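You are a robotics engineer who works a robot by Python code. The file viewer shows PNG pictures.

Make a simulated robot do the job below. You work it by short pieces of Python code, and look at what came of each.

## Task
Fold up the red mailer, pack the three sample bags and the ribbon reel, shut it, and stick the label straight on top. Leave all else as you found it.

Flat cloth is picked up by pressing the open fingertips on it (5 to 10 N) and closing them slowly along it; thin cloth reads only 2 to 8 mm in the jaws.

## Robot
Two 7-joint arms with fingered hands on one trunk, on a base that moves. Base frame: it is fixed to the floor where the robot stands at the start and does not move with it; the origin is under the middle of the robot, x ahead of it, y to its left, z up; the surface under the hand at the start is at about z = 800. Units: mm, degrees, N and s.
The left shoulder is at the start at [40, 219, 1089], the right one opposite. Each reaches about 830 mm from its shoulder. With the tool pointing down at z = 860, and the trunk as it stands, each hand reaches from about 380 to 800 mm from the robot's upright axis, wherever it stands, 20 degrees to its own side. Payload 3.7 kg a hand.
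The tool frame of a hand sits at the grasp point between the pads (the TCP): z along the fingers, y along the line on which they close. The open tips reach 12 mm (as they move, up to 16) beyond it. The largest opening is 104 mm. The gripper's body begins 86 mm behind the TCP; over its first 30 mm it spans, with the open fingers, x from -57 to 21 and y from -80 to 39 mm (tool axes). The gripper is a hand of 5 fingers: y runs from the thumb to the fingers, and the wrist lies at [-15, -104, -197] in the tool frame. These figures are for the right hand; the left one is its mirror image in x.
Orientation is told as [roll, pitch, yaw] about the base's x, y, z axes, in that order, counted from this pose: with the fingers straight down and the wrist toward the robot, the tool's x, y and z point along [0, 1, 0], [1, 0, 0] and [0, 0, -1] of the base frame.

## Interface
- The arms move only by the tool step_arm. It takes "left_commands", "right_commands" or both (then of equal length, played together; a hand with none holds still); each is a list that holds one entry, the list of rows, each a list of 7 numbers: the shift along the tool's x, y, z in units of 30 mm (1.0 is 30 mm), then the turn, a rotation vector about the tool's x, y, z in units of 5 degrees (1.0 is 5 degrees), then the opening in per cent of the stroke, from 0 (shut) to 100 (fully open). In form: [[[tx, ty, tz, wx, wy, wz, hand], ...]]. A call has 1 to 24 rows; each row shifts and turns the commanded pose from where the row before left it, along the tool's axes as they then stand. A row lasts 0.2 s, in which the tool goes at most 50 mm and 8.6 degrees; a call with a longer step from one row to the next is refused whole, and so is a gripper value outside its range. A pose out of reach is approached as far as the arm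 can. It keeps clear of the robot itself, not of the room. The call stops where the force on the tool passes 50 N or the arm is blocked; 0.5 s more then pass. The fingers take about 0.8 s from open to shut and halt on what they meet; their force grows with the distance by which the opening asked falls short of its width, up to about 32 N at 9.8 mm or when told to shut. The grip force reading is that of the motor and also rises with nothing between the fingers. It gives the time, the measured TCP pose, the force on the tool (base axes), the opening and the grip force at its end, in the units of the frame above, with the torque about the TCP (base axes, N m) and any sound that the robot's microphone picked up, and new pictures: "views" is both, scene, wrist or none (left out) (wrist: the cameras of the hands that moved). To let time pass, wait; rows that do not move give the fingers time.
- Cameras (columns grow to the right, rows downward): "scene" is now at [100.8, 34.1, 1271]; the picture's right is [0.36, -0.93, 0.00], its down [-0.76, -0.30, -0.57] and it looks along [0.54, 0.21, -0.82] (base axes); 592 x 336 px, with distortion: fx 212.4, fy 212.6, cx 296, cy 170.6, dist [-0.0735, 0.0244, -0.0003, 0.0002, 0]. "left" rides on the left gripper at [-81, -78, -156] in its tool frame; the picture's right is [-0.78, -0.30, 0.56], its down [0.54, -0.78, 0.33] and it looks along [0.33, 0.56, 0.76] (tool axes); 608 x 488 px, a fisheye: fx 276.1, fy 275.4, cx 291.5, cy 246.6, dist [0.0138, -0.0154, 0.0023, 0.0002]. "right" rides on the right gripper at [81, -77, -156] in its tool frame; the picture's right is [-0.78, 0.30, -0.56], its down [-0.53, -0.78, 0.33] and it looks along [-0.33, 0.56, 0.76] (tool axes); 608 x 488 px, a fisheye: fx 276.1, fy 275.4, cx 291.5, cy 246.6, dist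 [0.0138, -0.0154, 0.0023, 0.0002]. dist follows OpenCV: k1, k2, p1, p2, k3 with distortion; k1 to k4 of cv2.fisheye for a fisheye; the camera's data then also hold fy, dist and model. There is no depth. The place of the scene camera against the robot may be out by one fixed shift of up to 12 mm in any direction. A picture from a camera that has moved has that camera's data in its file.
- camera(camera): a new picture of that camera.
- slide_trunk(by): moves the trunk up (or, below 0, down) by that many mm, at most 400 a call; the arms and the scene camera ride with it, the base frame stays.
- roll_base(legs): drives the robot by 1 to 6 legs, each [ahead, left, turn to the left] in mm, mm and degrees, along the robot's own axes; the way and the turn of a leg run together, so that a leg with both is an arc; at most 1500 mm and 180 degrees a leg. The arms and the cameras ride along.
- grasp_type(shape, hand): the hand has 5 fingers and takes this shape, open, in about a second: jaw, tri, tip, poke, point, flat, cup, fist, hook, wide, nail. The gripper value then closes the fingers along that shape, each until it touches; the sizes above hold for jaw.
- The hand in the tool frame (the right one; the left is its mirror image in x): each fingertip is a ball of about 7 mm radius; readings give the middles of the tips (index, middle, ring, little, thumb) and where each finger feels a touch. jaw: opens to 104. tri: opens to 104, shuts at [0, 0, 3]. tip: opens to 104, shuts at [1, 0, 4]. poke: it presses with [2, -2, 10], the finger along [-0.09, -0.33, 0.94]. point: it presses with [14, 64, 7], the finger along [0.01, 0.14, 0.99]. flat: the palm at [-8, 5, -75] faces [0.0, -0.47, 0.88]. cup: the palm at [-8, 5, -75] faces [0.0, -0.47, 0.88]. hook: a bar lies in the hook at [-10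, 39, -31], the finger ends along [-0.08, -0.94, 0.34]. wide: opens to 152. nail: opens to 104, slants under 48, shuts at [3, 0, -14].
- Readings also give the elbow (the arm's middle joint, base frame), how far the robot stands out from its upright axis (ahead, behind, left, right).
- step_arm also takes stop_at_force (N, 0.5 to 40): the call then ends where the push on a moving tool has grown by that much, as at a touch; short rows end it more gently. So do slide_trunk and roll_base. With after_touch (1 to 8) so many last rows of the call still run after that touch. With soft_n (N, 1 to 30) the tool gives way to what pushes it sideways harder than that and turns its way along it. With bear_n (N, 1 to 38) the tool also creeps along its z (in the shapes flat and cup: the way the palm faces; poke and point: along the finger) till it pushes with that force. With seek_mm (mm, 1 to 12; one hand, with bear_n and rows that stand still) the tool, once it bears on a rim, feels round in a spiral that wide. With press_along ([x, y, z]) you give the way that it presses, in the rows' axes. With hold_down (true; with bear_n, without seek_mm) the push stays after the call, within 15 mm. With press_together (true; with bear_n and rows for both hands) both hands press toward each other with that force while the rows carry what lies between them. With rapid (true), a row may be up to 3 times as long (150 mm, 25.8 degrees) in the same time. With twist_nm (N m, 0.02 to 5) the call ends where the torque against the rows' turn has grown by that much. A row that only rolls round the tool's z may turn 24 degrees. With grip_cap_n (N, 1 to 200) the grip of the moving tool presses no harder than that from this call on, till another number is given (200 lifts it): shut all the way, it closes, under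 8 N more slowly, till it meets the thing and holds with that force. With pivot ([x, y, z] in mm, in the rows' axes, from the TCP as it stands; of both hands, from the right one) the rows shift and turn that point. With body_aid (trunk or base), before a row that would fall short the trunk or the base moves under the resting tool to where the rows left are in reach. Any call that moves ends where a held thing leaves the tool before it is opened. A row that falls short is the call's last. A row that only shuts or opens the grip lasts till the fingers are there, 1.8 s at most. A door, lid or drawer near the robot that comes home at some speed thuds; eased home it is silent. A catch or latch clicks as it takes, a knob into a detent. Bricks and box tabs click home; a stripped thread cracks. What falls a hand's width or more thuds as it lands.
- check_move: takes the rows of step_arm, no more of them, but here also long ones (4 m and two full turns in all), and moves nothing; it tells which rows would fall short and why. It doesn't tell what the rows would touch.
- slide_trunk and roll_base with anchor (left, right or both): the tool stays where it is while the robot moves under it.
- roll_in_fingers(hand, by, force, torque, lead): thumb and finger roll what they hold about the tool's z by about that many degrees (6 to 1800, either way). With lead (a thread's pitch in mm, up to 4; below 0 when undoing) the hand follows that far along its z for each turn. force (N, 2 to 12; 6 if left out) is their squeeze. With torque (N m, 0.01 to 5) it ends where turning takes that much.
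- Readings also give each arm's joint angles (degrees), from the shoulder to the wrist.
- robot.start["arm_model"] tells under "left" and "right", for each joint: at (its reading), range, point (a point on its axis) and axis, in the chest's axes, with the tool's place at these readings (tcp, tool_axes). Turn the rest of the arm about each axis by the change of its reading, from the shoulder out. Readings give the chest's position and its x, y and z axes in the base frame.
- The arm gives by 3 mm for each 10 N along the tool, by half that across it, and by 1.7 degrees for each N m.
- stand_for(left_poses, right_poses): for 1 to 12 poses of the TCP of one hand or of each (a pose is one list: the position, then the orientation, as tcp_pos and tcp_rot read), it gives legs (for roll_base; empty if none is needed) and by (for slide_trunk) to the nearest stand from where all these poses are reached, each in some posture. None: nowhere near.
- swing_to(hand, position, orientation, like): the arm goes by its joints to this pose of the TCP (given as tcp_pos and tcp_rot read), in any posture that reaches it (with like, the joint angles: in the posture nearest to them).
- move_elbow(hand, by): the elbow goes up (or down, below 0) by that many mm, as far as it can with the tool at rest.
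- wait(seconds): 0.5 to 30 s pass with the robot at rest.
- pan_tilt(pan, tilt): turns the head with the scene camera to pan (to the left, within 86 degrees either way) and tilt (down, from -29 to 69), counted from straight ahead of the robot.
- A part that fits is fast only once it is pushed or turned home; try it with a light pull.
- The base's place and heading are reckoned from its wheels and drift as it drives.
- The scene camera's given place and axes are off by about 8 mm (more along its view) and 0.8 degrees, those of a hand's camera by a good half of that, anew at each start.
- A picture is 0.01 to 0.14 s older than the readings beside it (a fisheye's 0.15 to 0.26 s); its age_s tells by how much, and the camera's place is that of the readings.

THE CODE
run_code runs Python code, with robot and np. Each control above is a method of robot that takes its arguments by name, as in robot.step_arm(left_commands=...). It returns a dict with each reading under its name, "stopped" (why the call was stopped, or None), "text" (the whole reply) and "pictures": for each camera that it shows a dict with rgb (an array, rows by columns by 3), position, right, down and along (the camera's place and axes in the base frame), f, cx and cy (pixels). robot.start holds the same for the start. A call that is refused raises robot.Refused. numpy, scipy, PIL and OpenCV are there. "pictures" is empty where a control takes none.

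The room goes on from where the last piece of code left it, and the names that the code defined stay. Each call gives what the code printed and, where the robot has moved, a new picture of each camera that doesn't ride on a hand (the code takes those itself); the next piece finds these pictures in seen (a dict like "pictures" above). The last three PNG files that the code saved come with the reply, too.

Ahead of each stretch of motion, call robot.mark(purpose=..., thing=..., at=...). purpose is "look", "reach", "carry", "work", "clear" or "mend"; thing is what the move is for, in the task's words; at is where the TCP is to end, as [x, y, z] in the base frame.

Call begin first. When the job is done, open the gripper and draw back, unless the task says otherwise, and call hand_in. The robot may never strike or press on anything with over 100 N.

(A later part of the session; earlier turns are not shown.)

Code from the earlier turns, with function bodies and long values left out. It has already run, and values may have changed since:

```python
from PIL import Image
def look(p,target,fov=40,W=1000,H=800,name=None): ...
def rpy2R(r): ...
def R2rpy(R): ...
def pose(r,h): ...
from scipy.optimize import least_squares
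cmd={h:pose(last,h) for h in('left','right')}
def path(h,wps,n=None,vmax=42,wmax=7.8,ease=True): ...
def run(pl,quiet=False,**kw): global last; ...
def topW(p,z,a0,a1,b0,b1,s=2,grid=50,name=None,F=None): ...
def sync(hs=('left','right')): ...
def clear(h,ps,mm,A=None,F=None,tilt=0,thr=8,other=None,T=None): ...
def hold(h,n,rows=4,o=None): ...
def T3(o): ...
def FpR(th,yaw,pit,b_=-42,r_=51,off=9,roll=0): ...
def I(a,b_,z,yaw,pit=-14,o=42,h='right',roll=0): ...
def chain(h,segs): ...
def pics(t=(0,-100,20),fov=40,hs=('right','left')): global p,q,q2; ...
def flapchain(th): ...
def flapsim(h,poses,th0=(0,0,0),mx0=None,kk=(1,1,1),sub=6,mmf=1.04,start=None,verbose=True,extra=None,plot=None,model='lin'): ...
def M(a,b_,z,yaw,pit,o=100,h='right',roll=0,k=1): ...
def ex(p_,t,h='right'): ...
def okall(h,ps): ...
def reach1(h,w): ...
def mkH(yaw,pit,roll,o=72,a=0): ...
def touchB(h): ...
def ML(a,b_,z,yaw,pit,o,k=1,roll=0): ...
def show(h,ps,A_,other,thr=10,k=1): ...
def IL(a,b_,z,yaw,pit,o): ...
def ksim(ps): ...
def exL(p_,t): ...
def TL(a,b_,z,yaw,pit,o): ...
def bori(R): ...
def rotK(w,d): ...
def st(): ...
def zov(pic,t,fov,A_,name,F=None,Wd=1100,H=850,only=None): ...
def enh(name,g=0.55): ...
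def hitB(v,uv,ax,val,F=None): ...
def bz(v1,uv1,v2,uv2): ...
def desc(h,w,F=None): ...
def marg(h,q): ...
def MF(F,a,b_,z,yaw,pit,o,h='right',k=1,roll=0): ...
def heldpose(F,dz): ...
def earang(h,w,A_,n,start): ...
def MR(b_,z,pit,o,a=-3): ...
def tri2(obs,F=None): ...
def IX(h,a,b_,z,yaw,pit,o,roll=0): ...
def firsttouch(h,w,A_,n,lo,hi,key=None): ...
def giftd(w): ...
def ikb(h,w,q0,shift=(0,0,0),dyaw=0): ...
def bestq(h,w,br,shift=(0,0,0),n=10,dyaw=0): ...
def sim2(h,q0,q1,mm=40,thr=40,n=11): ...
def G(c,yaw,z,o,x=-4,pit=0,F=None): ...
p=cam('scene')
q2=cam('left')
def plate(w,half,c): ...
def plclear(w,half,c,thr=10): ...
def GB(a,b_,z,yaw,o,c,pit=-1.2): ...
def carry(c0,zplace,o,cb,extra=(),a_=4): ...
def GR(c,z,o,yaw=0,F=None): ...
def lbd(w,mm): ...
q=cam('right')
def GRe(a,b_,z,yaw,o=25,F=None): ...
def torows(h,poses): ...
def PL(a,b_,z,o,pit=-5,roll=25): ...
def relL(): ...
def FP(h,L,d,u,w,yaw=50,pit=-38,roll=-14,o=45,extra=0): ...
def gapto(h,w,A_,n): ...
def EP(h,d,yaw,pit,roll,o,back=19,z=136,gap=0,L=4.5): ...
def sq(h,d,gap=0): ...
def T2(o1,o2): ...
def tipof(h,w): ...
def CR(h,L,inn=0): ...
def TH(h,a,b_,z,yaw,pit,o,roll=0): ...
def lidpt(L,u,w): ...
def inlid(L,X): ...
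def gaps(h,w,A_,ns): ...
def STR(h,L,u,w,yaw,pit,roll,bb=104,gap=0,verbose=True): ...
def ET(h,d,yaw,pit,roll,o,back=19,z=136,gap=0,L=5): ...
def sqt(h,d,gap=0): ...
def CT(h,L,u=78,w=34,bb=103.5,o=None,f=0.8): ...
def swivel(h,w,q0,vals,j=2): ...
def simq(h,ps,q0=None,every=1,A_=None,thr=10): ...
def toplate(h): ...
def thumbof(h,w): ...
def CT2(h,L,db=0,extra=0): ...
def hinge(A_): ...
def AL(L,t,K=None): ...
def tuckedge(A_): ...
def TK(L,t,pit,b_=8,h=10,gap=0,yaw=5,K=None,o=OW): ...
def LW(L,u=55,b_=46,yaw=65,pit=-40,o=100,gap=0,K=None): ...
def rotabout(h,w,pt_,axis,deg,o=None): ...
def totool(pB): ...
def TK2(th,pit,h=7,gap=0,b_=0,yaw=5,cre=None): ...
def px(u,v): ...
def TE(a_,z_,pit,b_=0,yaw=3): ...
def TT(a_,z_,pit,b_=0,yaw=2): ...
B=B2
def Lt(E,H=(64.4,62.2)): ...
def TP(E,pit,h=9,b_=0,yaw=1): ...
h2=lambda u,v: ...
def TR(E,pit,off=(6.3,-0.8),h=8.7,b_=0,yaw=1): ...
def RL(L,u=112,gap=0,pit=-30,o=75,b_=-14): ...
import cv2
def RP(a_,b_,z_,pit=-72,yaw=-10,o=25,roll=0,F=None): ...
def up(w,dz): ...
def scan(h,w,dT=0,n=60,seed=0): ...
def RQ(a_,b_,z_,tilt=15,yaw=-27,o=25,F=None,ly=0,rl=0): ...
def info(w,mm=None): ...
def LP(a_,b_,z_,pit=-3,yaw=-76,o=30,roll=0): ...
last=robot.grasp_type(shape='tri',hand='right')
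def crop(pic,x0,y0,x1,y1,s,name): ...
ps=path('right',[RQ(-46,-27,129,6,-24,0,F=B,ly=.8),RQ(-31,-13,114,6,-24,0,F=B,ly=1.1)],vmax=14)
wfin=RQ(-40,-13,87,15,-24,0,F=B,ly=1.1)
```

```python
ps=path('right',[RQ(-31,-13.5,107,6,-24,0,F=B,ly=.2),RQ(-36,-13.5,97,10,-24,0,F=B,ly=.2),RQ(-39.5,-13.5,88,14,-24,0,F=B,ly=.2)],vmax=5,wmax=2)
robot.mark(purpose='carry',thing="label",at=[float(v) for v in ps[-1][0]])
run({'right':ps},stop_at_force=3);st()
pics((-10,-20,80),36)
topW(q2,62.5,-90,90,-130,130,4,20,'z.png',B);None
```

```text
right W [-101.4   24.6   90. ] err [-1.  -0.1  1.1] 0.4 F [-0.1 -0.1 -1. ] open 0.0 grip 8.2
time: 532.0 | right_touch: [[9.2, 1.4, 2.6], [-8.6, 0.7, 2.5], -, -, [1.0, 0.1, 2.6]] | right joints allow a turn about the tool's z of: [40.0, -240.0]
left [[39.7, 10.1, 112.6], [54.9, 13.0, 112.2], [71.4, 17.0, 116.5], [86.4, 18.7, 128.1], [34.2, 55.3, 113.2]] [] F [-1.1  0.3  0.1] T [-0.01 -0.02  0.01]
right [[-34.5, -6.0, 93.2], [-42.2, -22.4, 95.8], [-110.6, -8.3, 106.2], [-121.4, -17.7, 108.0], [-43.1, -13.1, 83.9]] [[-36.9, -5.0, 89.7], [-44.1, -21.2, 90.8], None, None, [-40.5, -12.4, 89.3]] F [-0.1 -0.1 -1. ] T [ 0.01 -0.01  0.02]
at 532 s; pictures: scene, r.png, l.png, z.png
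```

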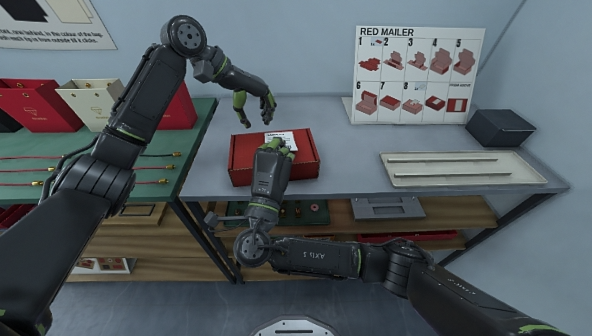

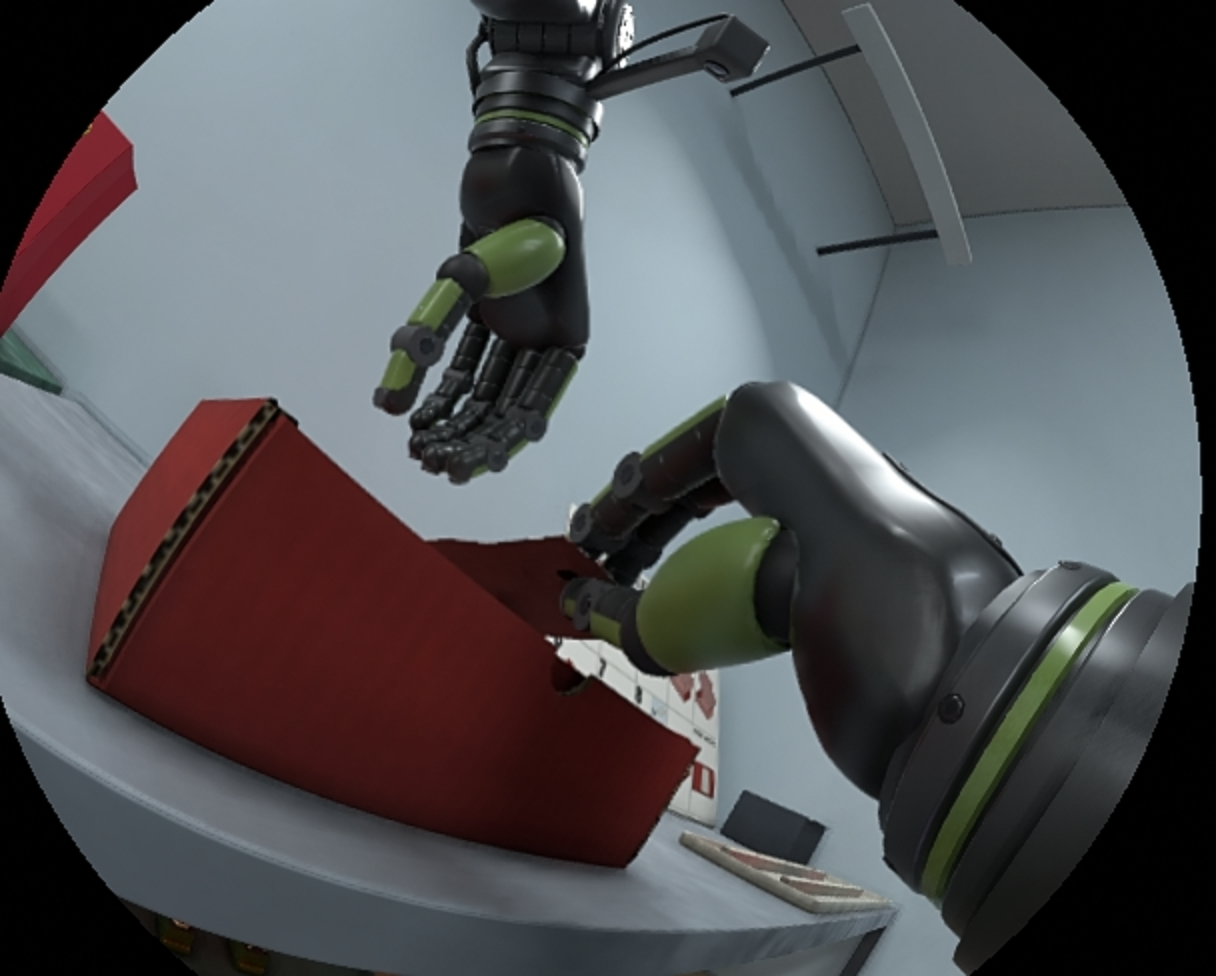

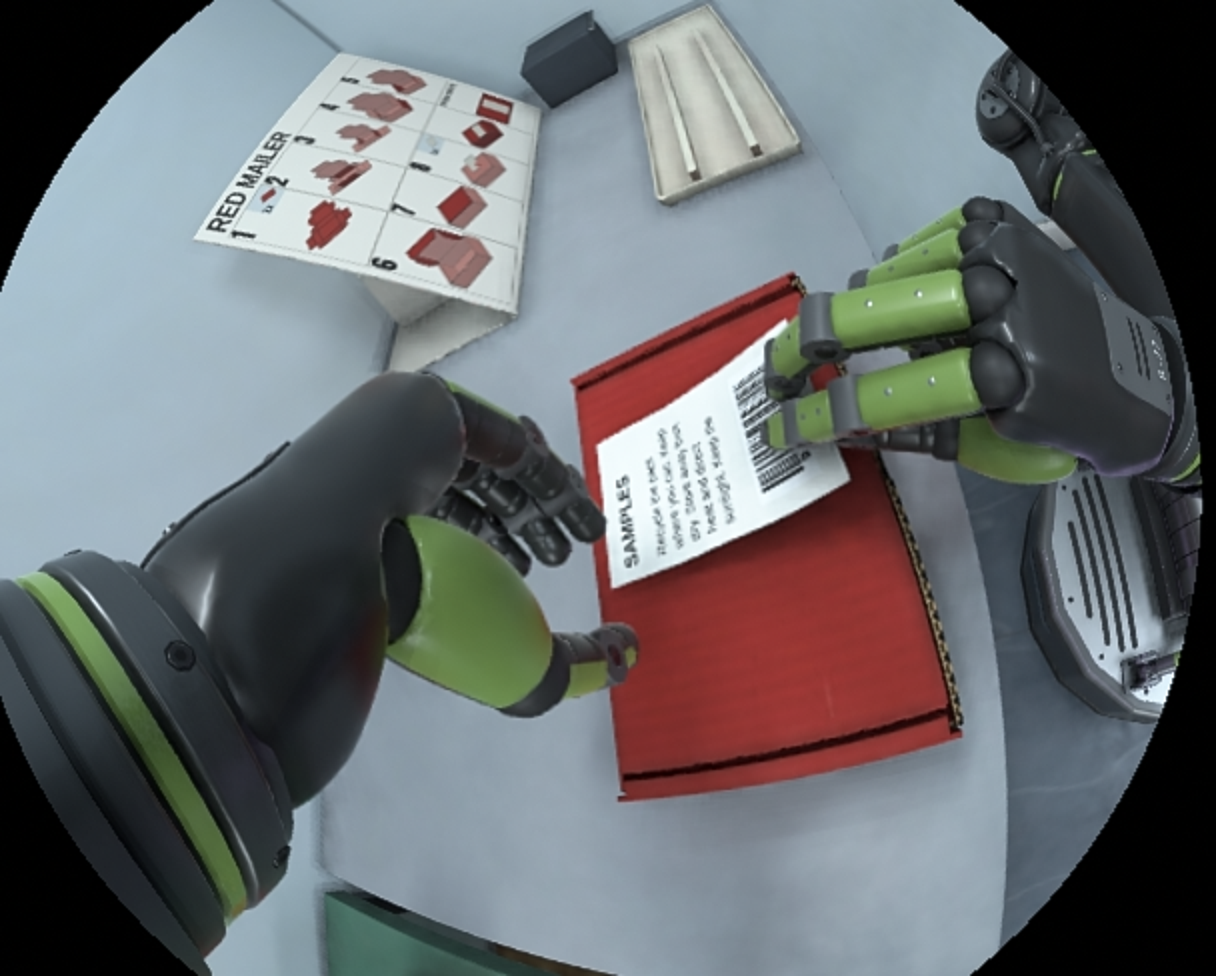

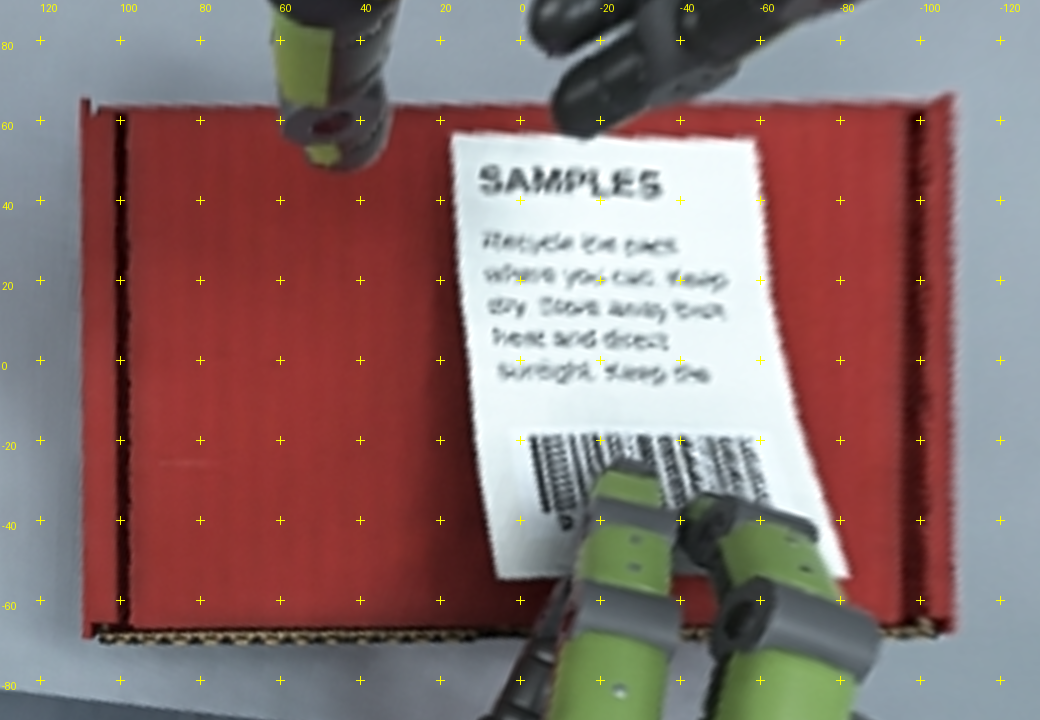

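```python
print('cam',B.inv(q2['position']))
print('nearL',T2((567,536),(850,481)))
vt=topW(q2,62.5,-90,90,-130,130,4,20,None,B)
g=cv2.GaussianBlur(q2['rgb'].astype(np.float32),(0,0),0.6)
def edgepts(pic,p0,p1,ch=1,n=14,wd=3.5):
    g=cv2.GaussianBlur(pic['rgb'][:,:,ch].astype(np.float32),(0,0),0.7);p0=np.array(h2(*p0));p1=np.array(h2(*p1));d=(p1-p0)/np.linalg.norm(p1-p0);nn=np.array([-d[1],d[0]]);out=[]
    from scipy.ndimage import map_coordinates
    ts=np.arange(-wd,wd,.1)
    for f in np.linspace(.08,.92,n):
        P=p0+(p1-p0)*f+ts[:,None]*nn;v=map_coordinates(g,[P[:,1],P[:,0]],order=3);k=np.abs(np.gradient(v)).argmax();out.append(P[k])
    return out
def linefit(pic,p0,p1,z,name,**k):
    P=np.array([hitB(pic,tuple(uv),2,z)[:2] for uv in edgepts(pic,p0,p1,**k)])
    ax=int(np.ptp(P[:,1])>np.ptp(P[:,0]));r_=least_squares(lambda x:x[0]*P[:,ax]+x[1]-P[:,1-ax],[0,P[:,1-ax].mean()],loss='cauchy',f_scale=.3)
    yw=np.degrees(np.arctan(r_.x[0]))*(-1 if ax else 1);print(name,'yaw',round(yw,2),'from',P[0],'to',P[-1],'res',np.round(np.abs(r_.fun).max(),1));return P
linefit(q2,(597,445),(612,588),62.5,'far');linefit(q2,(612,588),(700,556),63,'left1');linefit(q2,(597,445),(665,408),63,'right1')
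linefit(q2,(836,446),(850,481),91,'near')
linefit(q2,(576,395),(584,465),62.5,'lid back R');linefit(q2,(610,690),(619,775),62.5,'lid back L');linefit(q2,(597,575),(603,625),62.5,'lid back M')
linefit(q2,(640,799),(950,741),63,'left wall outer',wd=5);linefit(q2,(585,373),(785,278),63,'right wall outer',wd=5);None
```

```text
cam [-57.78672022  93.82367976 266.36250009]
nearL (array([-54.6,  18.5,  90.5]), array([0.3, 0.3]))
far yaw -1.55 from [ 55.2 -51.3] to [56.6 11.7] res 0.8
left1 yaw 3.63 from [52.3 17.5] to [16.4 14.9] res 0.2
right1 yaw 5.31 from [ 51.4 -58.7] to [ 18.2 -61.9] res 0.3
near yaw 2.64 from [-54.6   5.5] to [-55.   17.4] res 0.2
lid back R yaw 0.04 from [ 64.7 -91.6] to [ 64.4 -53.5] res 0.3
lid back L yaw 0.22 from [63.8 64.8] to [63.7 95.7] res 0.2
lid back M yaw -0.59 from [64.1 10.8] to [64.2 30.7] res 0.3
left wall outer yaw 0.24 from [ 43.3 109.8] to [-56.2 109.3] res 0.1
right wall outer yaw 0.08 from [  45.9 -107.7] to [ -53.8 -108.1] res 0.4
at 532 s; pictures: none, as the robot has not moved
```

```python
sync(['left'])
segs=chain('left',[([LP(34,-8,98,-1),LP(32,-20,80,-1)],dict(vmax=16)),([LP(32,-20,64,-1)],dict(vmax=3,ease=False))])
for w in(segs[0][-1],segs[1][-1]): print(desc('left',w),clear('left',w,31,thr=60,other=('right',pose(last,'right'),2)))
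if okall('left',segs[0]+segs[1]):
    robot.mark(purpose='work',thing="press the label on the lid",at=[float(v) for v in segs[1][-1][0]])
    run({'left':segs[0]});run({'left':segs[1]},stop_at_force=5);st()
    pics((-10,-20,80),36)
    topW(q2,62.5,-90,90,-130,130,4,20,'z.png',B)
```

```text
idx [ 32. -43.  80.] mid [ 48. -39.  79.] thb [26.  3. 79.] ori [  0.  -1. -76.] o 30 other:thb 46
idx [ 32. -43.  64.] mid [ 48. -39.  63.] thb [26.  3. 63.] ori [  0.  -1. -76.] o 30 table:mid 58, other:then 41
left W [-26.8  23.3  83.7] err [-0.9 -2.3  0.7] 0.2 F [0.5 0.2 0.1] open 30.0 grip 0.1
time: 534.6 | right_touch: [[8.9, 1.4, 2.6], [-9.3, 1.0, 2.9], -, -, [0.0, 0.0, 3.2]] | left joints allow a turn about the tool's z of: [50.0, -170.0]
left W [-26.   23.6  75.1] err [-0.1 -2.   8.1] 0.3 F [ 0.3 -0.5  1. ] open 33.2 grip 0.1
time: 536.3 | right_touch: [[8.5, 0.1, 2.9], [-10.0, 1.8, 2.2], -, -, [-0.6, 0.1, 2.4]] | left joints allow a turn about the tool's z of: [50.0, -170.0] | stopped in row 6 (left hand): the force on the tool changed by as much as was asked; the commanded pose now lies on the row's line, as far along as the tool got
left [[32.0, -45.6, 71.4], [47.2, -42.7, 71.1], [63.7, -38.7, 75.4], [78.7, -37.0, 86.9], [26.7, 1.6, 73.5]] [] F [ 0.3 -0.6  1. ] T [ 0.01  0.02 -0.01]
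right [[-34.9, -7.2, 93.0], [-42.2, -22.6, 95.7], [-110.6, -8.5, 106.1], [-121.3, -17.9, 107.9], [-42.6, -12.9, 83.0]] [[-37.2, -5.9, 88.4], [-44.5, -22.6, 92.0], None, None, [-41.2, -14.0, 89.4]] F [1.5 0.7 1. ] T [-0.03 -0.01  0.  ]
at 536 s; pictures: scene, r.png, l.png, z.png
```

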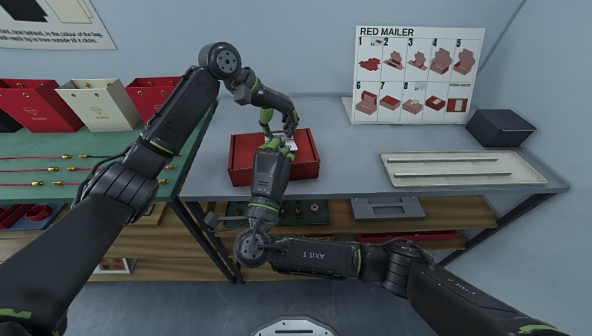

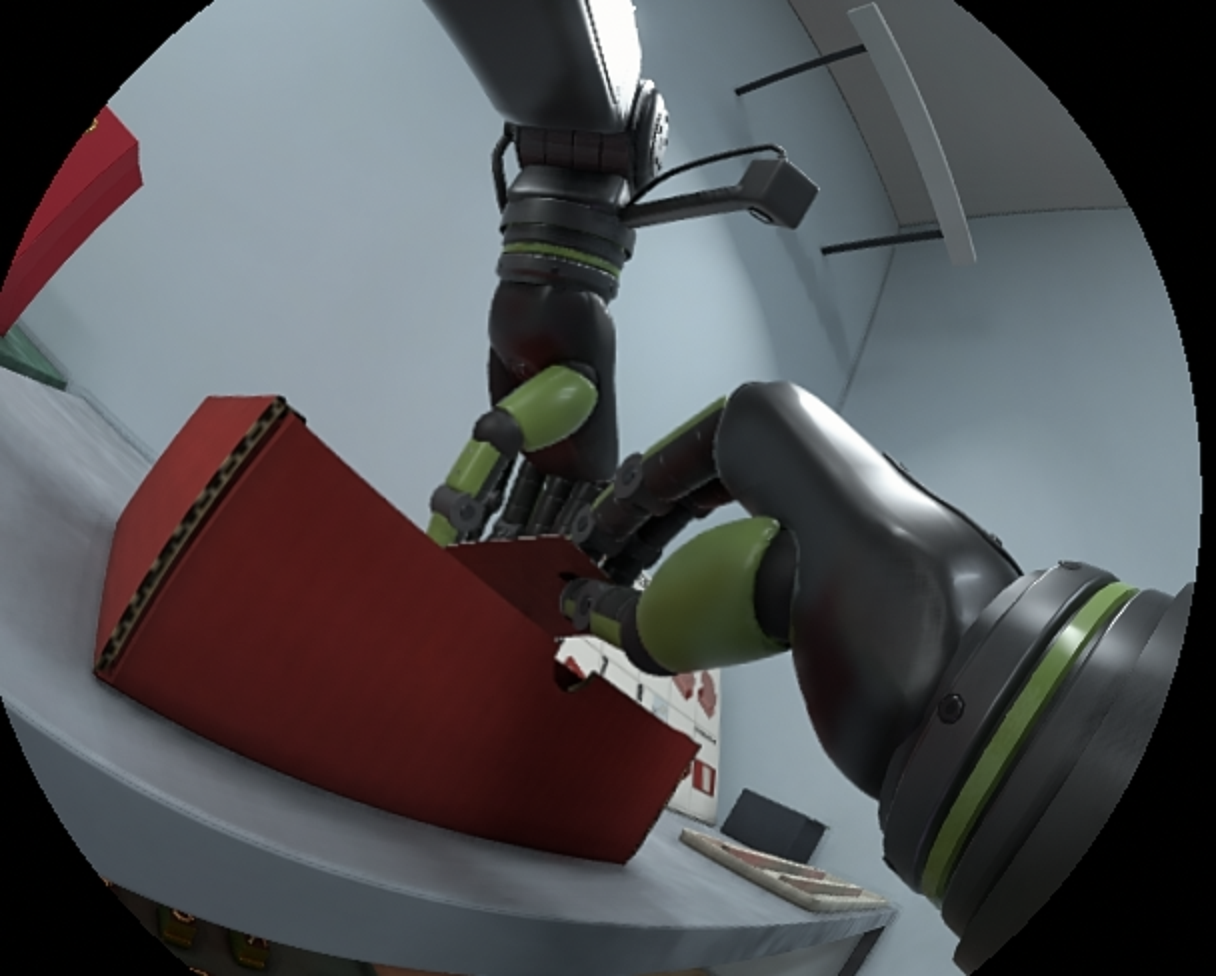

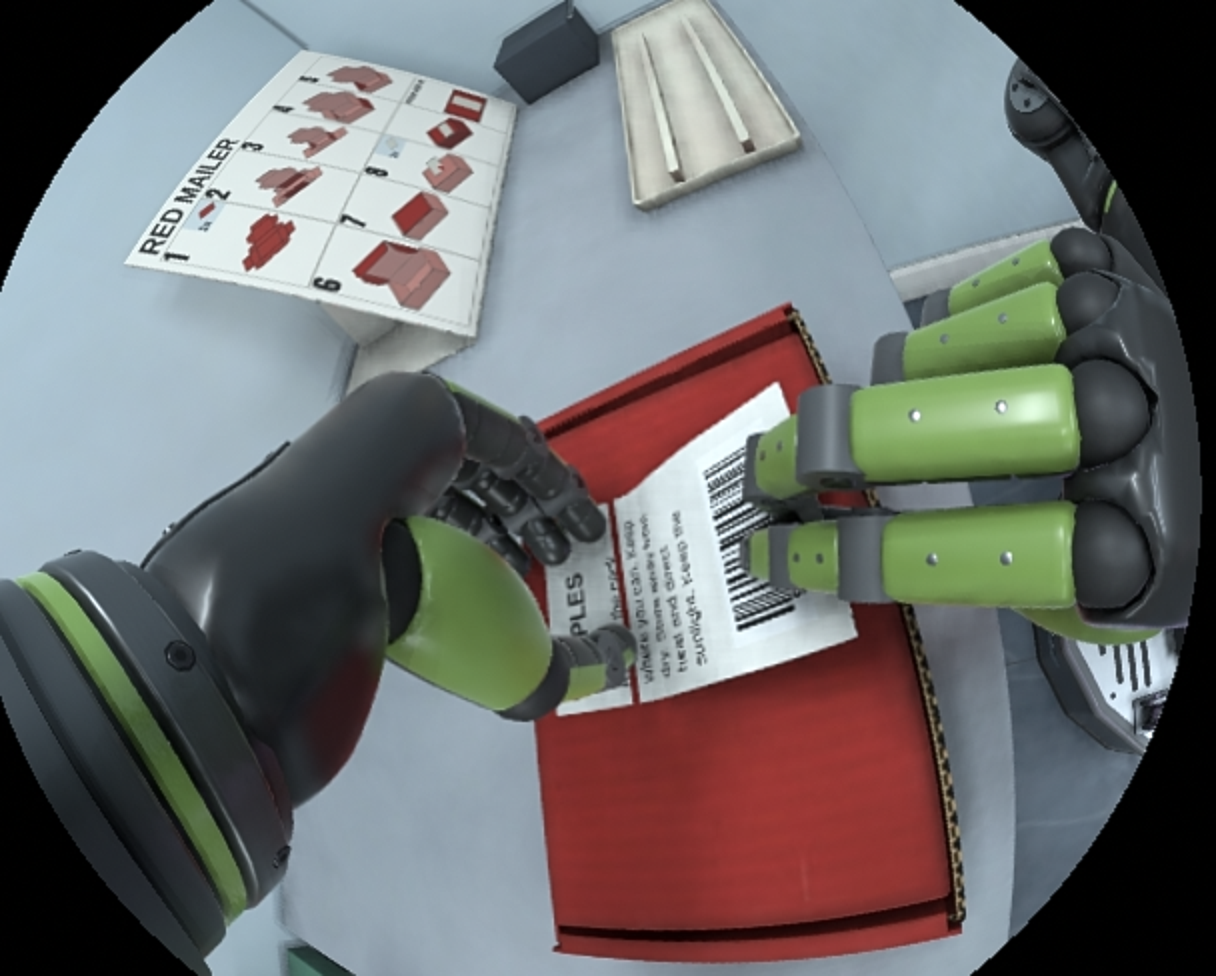

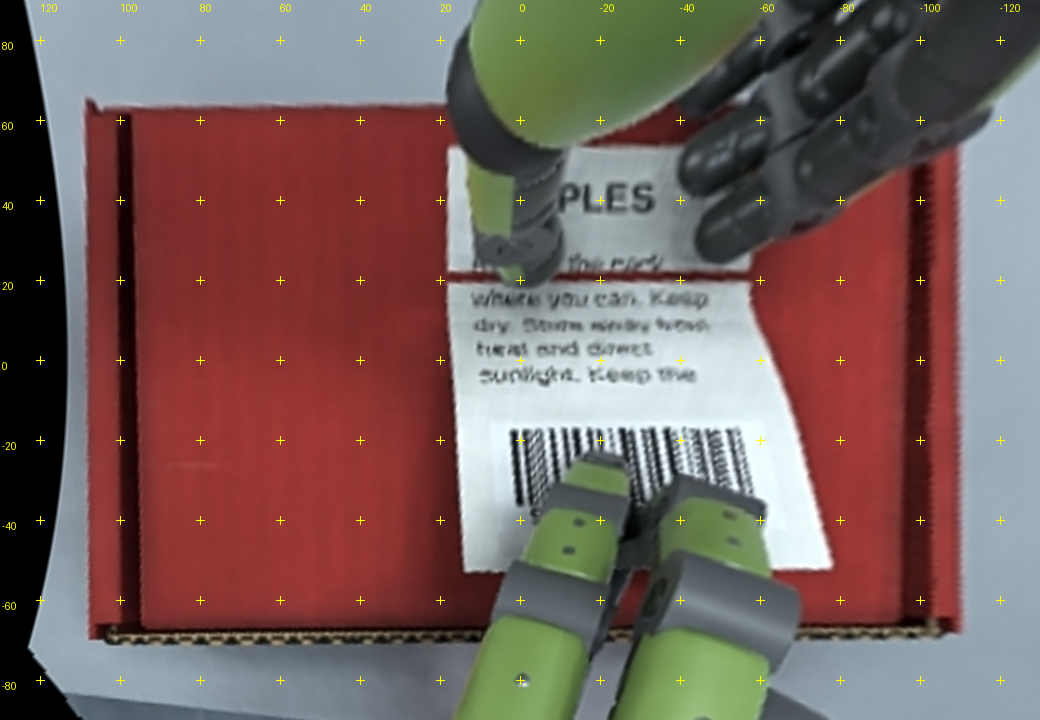

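```python
crop(q2,255,215,385,375,6,'c1.png');look(p,B.p((0,-20,63)),16,1000,800,'c2.png');look(q,B.p((-30,-10,75)),35,1000,800,'c3.png');print(last['text'])
```

```text
time: 536.3
left_tcp_pos: [407.3, 516.7, 878.3]
left_tcp_rot: [0.1, -0.8, -63.7]
left_ft_force: [0.4, -0.5, 1.0]
left_ft_torque: [0.01, 0.02, -0.01]
left_opening: 33.2
left_grip_force: 0.1
left_shape: jaw
left_fingertips: [[-5.3, 23.0, 4.0], [10.1, 23.8, 4.4], [27.1, 23.9, 0.1], [42.1, 26.0, -11.4], [0.8, -24.1, 1.3]]
left_joint angles: [67.1, 15.8, -41.8, 75.8, 70.4, -86.2, -24.5]
left_elbow: [151.8, 753.2, 937.7]
right_tcp_pos: [332.3, 509.7, 893.1]
right_tcp_rot: [-19.1, -72.7, 7.7]
right_ft_force: [1.3, 1.0, 1.0]
right_ft_torque: [-0.03, -0.02, 0.0]
right_opening: 0.0
right_grip_force: 8.4
right_shape: tri
right_fingertips: [[7.8, 5.2, 4.1], [-9.4, 6.1, 3.2], [-24.2, -4.6, -65.0], [-37.2, -5.9, -71.1], [0.5, -6.4, 2.5]]
right_touch: [[8.5, 0.1, 2.9], [-10.0, 1.8, 2.2], -, -, [-0.6, 0.1, 2.4]]
right_joint angles: [39.8, 3.2, -79.8, 100.8, -71.6, -95.3, 68.7]
right_elbow: [107.3, 241.4, 803.5]
left joints allow a turn about the tool's z of: [50.0, -170.0]
trunk travel left (down, up): [-281.0, 190.0]
robot x, y, heading: [-152.7, 432.3, 4.8]
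stands out: [634.0, 406.0, 371.0, 279.0]
chest position: [-153.6, 436.4, 1042.2]
chest axes: [[0.9964, 0.0844, -0.002], [-0.0844, 0.9964, -0.0007], [0.002, 0.0009, 1.0]]
head pan, tilt: [0.0, 48.0]
stopped in row 6 (left hand): the force on the tool changed by as much as was asked; the commanded pose now lies on the row's line, as far along as the tool got
at 536 s; pictures: c1.png, c2.png, c3.png
```

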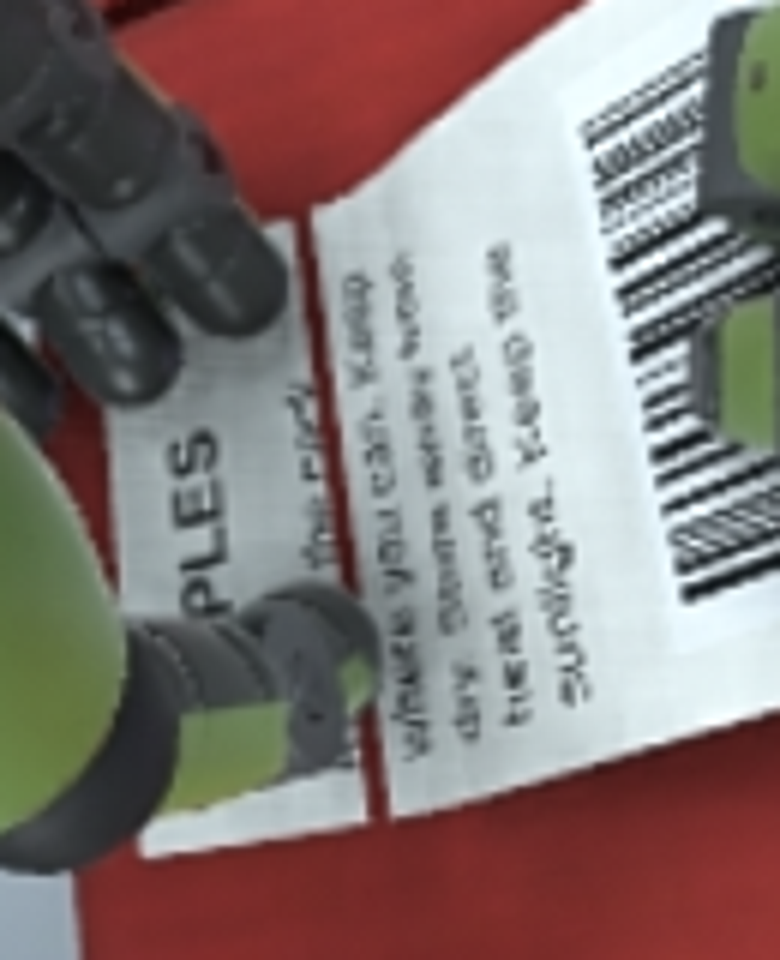

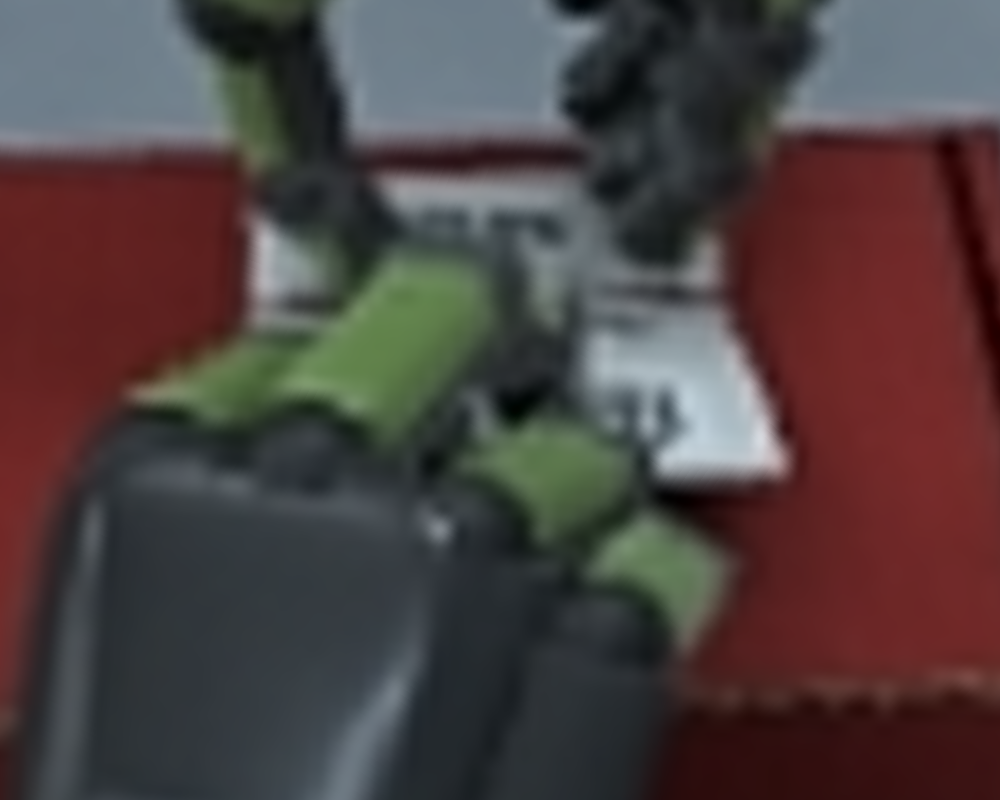

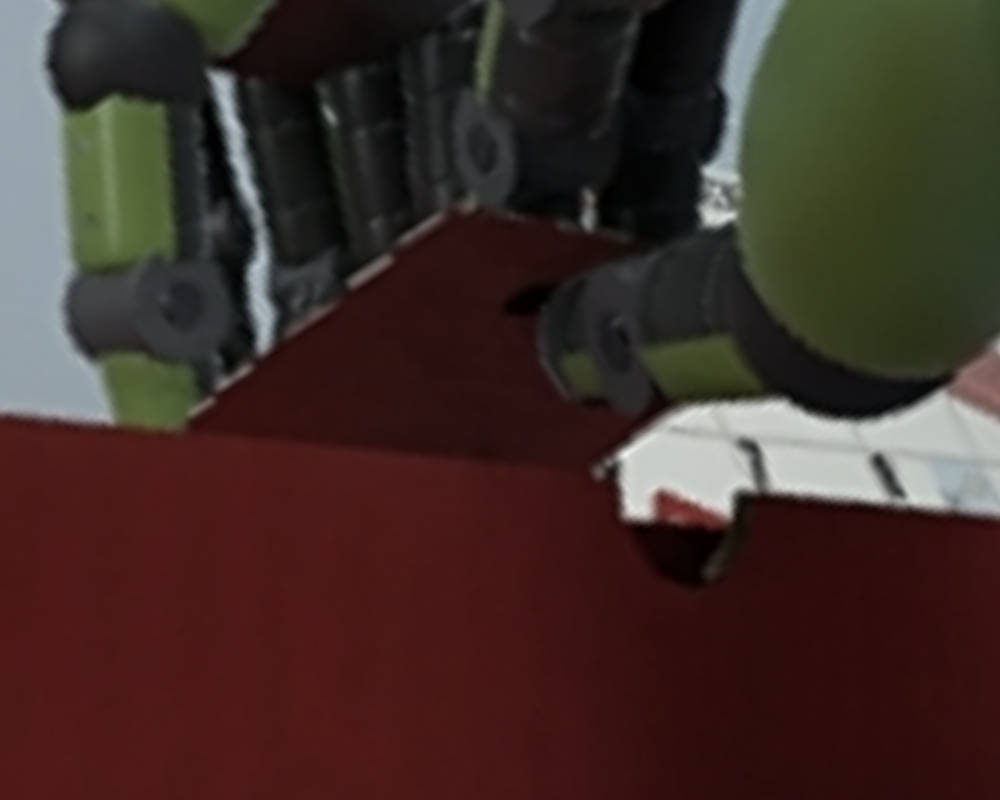

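```python
robot.mark(purpose='work',thing="press the label on the lid",at=[float(v) for v in cmd['left'][0]])
hold('left',5,rows=4);st()
p0,R0=cmd['right']
ps=[(p0,R0,10)]
w2=RQ(-100,-13.5,93,16,-24,22,F=B,ly=.2)
robot.mark(purpose='clear',thing="label",at=[float(v) for v in w2[0]])
run({'right':ps})
ps=path('right',[RQ(-66,-13.5,88.5,14,-24,11,F=B,ly=.2),w2],vmax=9)
run({'right':ps},stop_at_force=5);st()
pics((-10,-20,70),36)
topW(q2,61,-90,90,-130,130,4,20,'z.png',B);None
```

```text
left W [-26.6  23.7  72.9] err [-0.6  0.2 -2.2] 0.3 F [-0.7  0.2  4.3] open 34.4 grip 3.6
time: 537.6 | left_mean force: [0.04, -0.02, 3.9] | left_still pressing with: 5 | left_touch: [[-10.5, 23.0, 12.2], -, -, -, [-3.5, -26.2, 10.9]] | right_mean force: [0.58, 0.51, -0.38] | right_touch: [[8.7, 0.2, 3.3], [-9.6, 1.2, 3.0], -, -, [-0.3, -0.5, 3.1]] | left joints allow a turn about the tool's z of: [60.0, -170.0]
left [[31.4, -45.4, 69.3], [46.7, -41.6, 70.8], [63.1, -38.5, 73.3], [78.1, -36.8, 84.9], [25.9, 0.7, 69.9]] [[26.4, -46.7, 61.1], None, None, None, [21.5, 2.7, 61.5]] F [-0.7  0.2  4.3] T [ 0.08  0.02 -0.05]
right [[-34.5, -5.7, 92.7], [-41.2, -21.8, 95.1], [-110.8, -8.3, 106.3], [-121.6, -17.7, 108.1], [-42.8, -14.0, 84.5]] [[-37.0, -5.7, 88.5], [-44.1, -22.4, 91.3], None, None, [-40.9, -13.9, 88.8]] F [ 0.1  0.4 -0.1] T [-0.04  0.03  0.03]
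right W [-101.8   24.2   90.1] err [-1.5 -0.5  1.2] 73.8 F [-0.7  0.6  0.8] open 12.1 grip 0.1
time: 538.7 | left_mean force: [0.43, 0.06, 3.2] | left_still pressing with: 5 | left_touch: [-, [15.3, 20.2, 11.8], -, -, [-3.2, -24.6, 11.8]] | right_mean force: [-0.38, 0.3, 0.67] | right_touch: [-, -, -, -, [-0.2, -7.4, 2.2]] | right joints allow a turn about the tool's z of: [40.0, -240.0] | stopped in row 1 (left hand): the held thing left the tool; the commanded pose is now the measured one
right W [-121.8    4.5  138.5] err [ 37.5 -13.3  47.9] 0.9 F [-0.5 -0.6 -0.5] open 23.3 grip 0.0
time: 541.7 | left_still pressing with: 5 | left_touch: [-, -, -, -, [-3.7, -24.9, 11.6]] | right joints allow a turn about the tool's z of: [50.0, -250.0]
left [[28.5, -31.6, 95.2], [45.3, -30.7, 93.9], [61.5, -26.8, 95.1], [76.3, -15.5, 98.8], [31.3, -18.4, 53.0]] [None, None, None, None, [26.2, -26.5, 47.9]] F [0.1 0.7 5.8] T [0.13 0.01 0.01]
right [[-72.9, -15.6, 152.7], [-80.7, -31.5, 151.3], [-100.9, -36.2, 88.3], [-108.7, -44.3, 81.9], [-50.1, -38.2, 130.1]] [] F [-0.5 -0.5 -0.5] T [ 0.02 -0.01 -0.01]
at 542 s; pictures: scene, r.png, l.png, z.png
```

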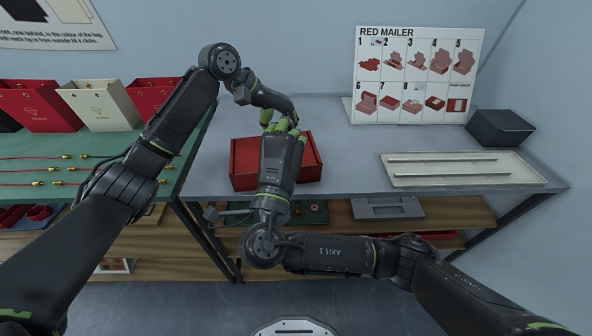

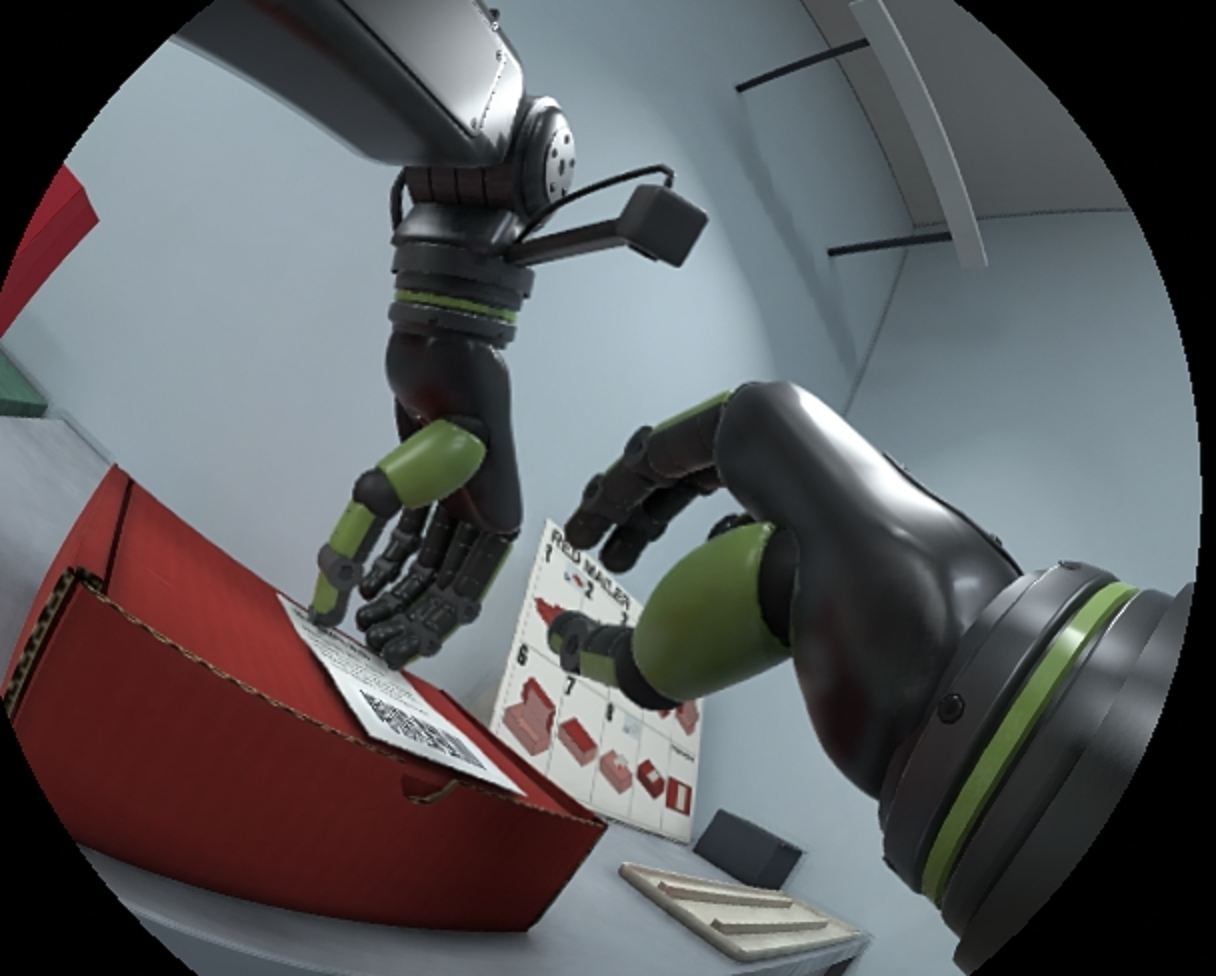

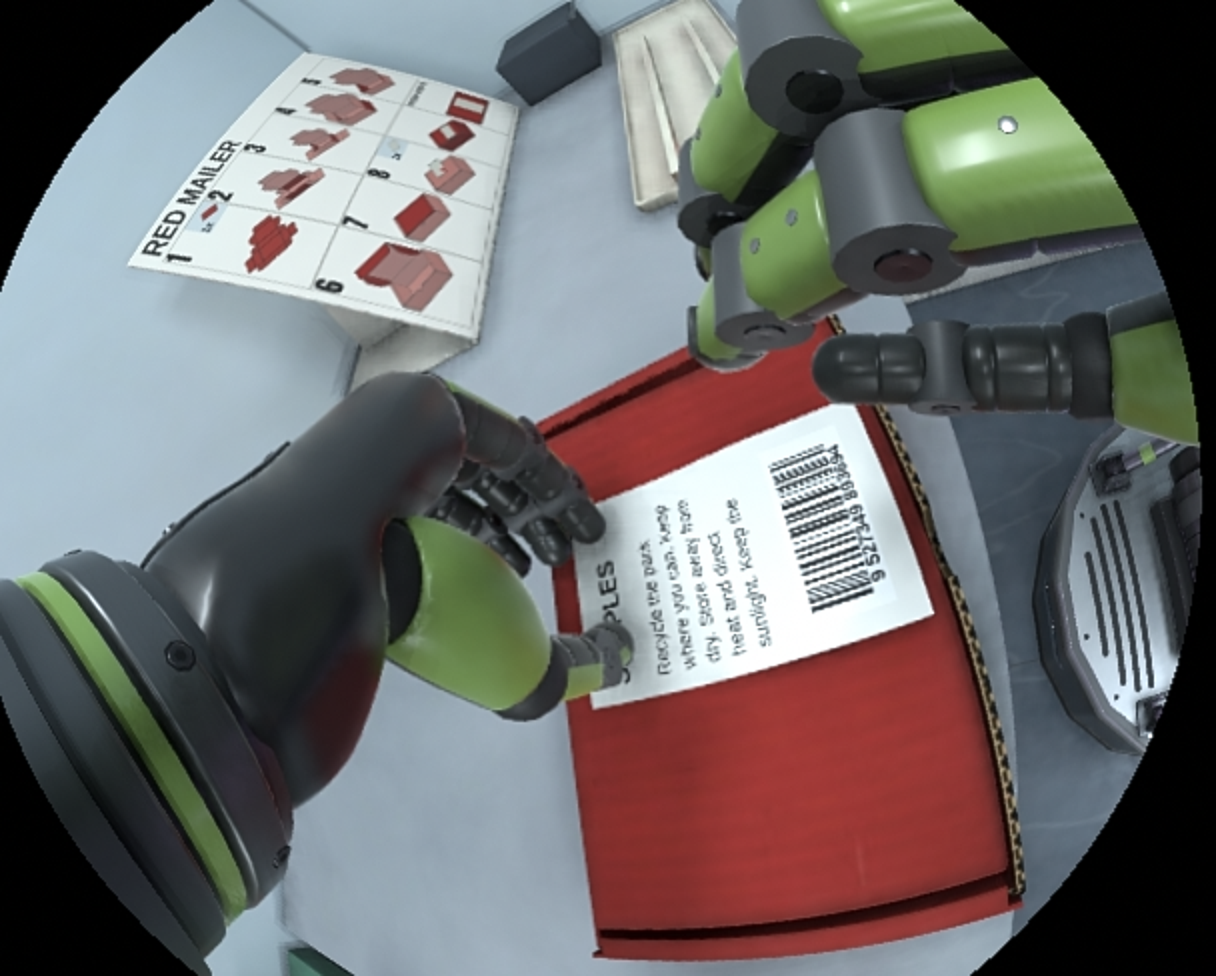

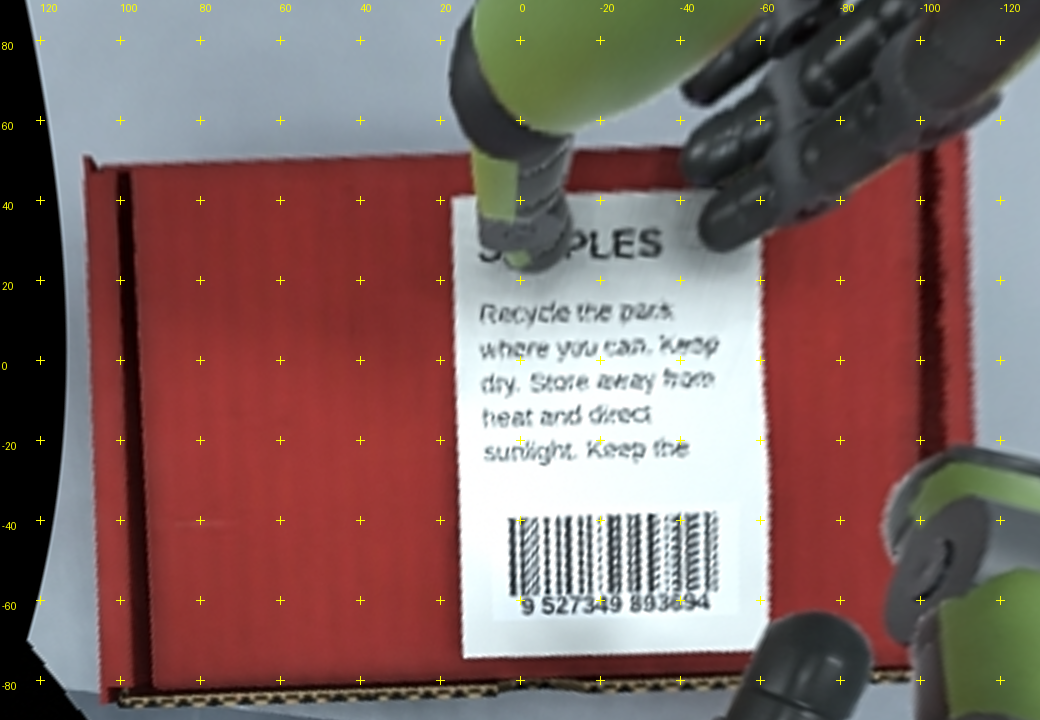

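```python
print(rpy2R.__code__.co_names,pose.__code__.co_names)
R0=np.array([[0,1,0],[1,0,0],[0,0,-1.]])
sync();st()
print(np.round(R2rpy(cmd['right'][1]),1),last['right_tcp_rot'],np.round(R2rpy(cmd['left'][1]),1),last['left_tcp_rot'])
P1=linefit(q2,(615,958),(1005,914),63,'left wall outer',wd=5);P2=linefit(q2,(568,725),(594,920),62.5,'lid back')
P3=linefit(q2,(591,709),(935,615),61,'label left');P4=linefit(q2,(620,495),(830,407),61,'label right');P5=linefit(q2,(862,420),(935,615),60,'label near')
for n,a1,b1 in[('farL',(276,595),(591,709)),('nearL',(371,737),(935,615)),('boxFL',(76,569),(1024,903)),('boxBL',(117,464),(595,957))]: print(n,T2(a1,b1))
look(q,B.p((-40,-20,63)),40,1200,800,'c1.png');None
```

```text
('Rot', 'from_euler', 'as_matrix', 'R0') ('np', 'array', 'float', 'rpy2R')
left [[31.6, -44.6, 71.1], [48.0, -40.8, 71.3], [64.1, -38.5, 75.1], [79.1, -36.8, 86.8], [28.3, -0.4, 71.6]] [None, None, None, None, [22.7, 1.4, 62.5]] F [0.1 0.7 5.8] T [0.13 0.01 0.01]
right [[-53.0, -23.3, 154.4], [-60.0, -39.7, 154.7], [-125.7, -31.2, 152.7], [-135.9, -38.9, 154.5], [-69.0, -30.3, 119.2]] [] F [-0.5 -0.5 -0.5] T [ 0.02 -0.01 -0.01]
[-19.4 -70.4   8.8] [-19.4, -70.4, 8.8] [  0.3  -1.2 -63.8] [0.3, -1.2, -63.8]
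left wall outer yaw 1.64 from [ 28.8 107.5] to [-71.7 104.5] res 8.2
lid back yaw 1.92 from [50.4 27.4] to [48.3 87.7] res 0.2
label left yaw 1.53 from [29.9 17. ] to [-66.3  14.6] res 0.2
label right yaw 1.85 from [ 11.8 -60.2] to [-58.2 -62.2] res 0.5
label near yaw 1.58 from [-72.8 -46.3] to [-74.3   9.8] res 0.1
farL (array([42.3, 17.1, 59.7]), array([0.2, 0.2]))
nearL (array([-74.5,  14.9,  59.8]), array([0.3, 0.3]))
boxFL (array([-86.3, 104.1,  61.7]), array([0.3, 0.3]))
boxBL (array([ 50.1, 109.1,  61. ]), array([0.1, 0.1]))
at 542 s; pictures: c1.png
```

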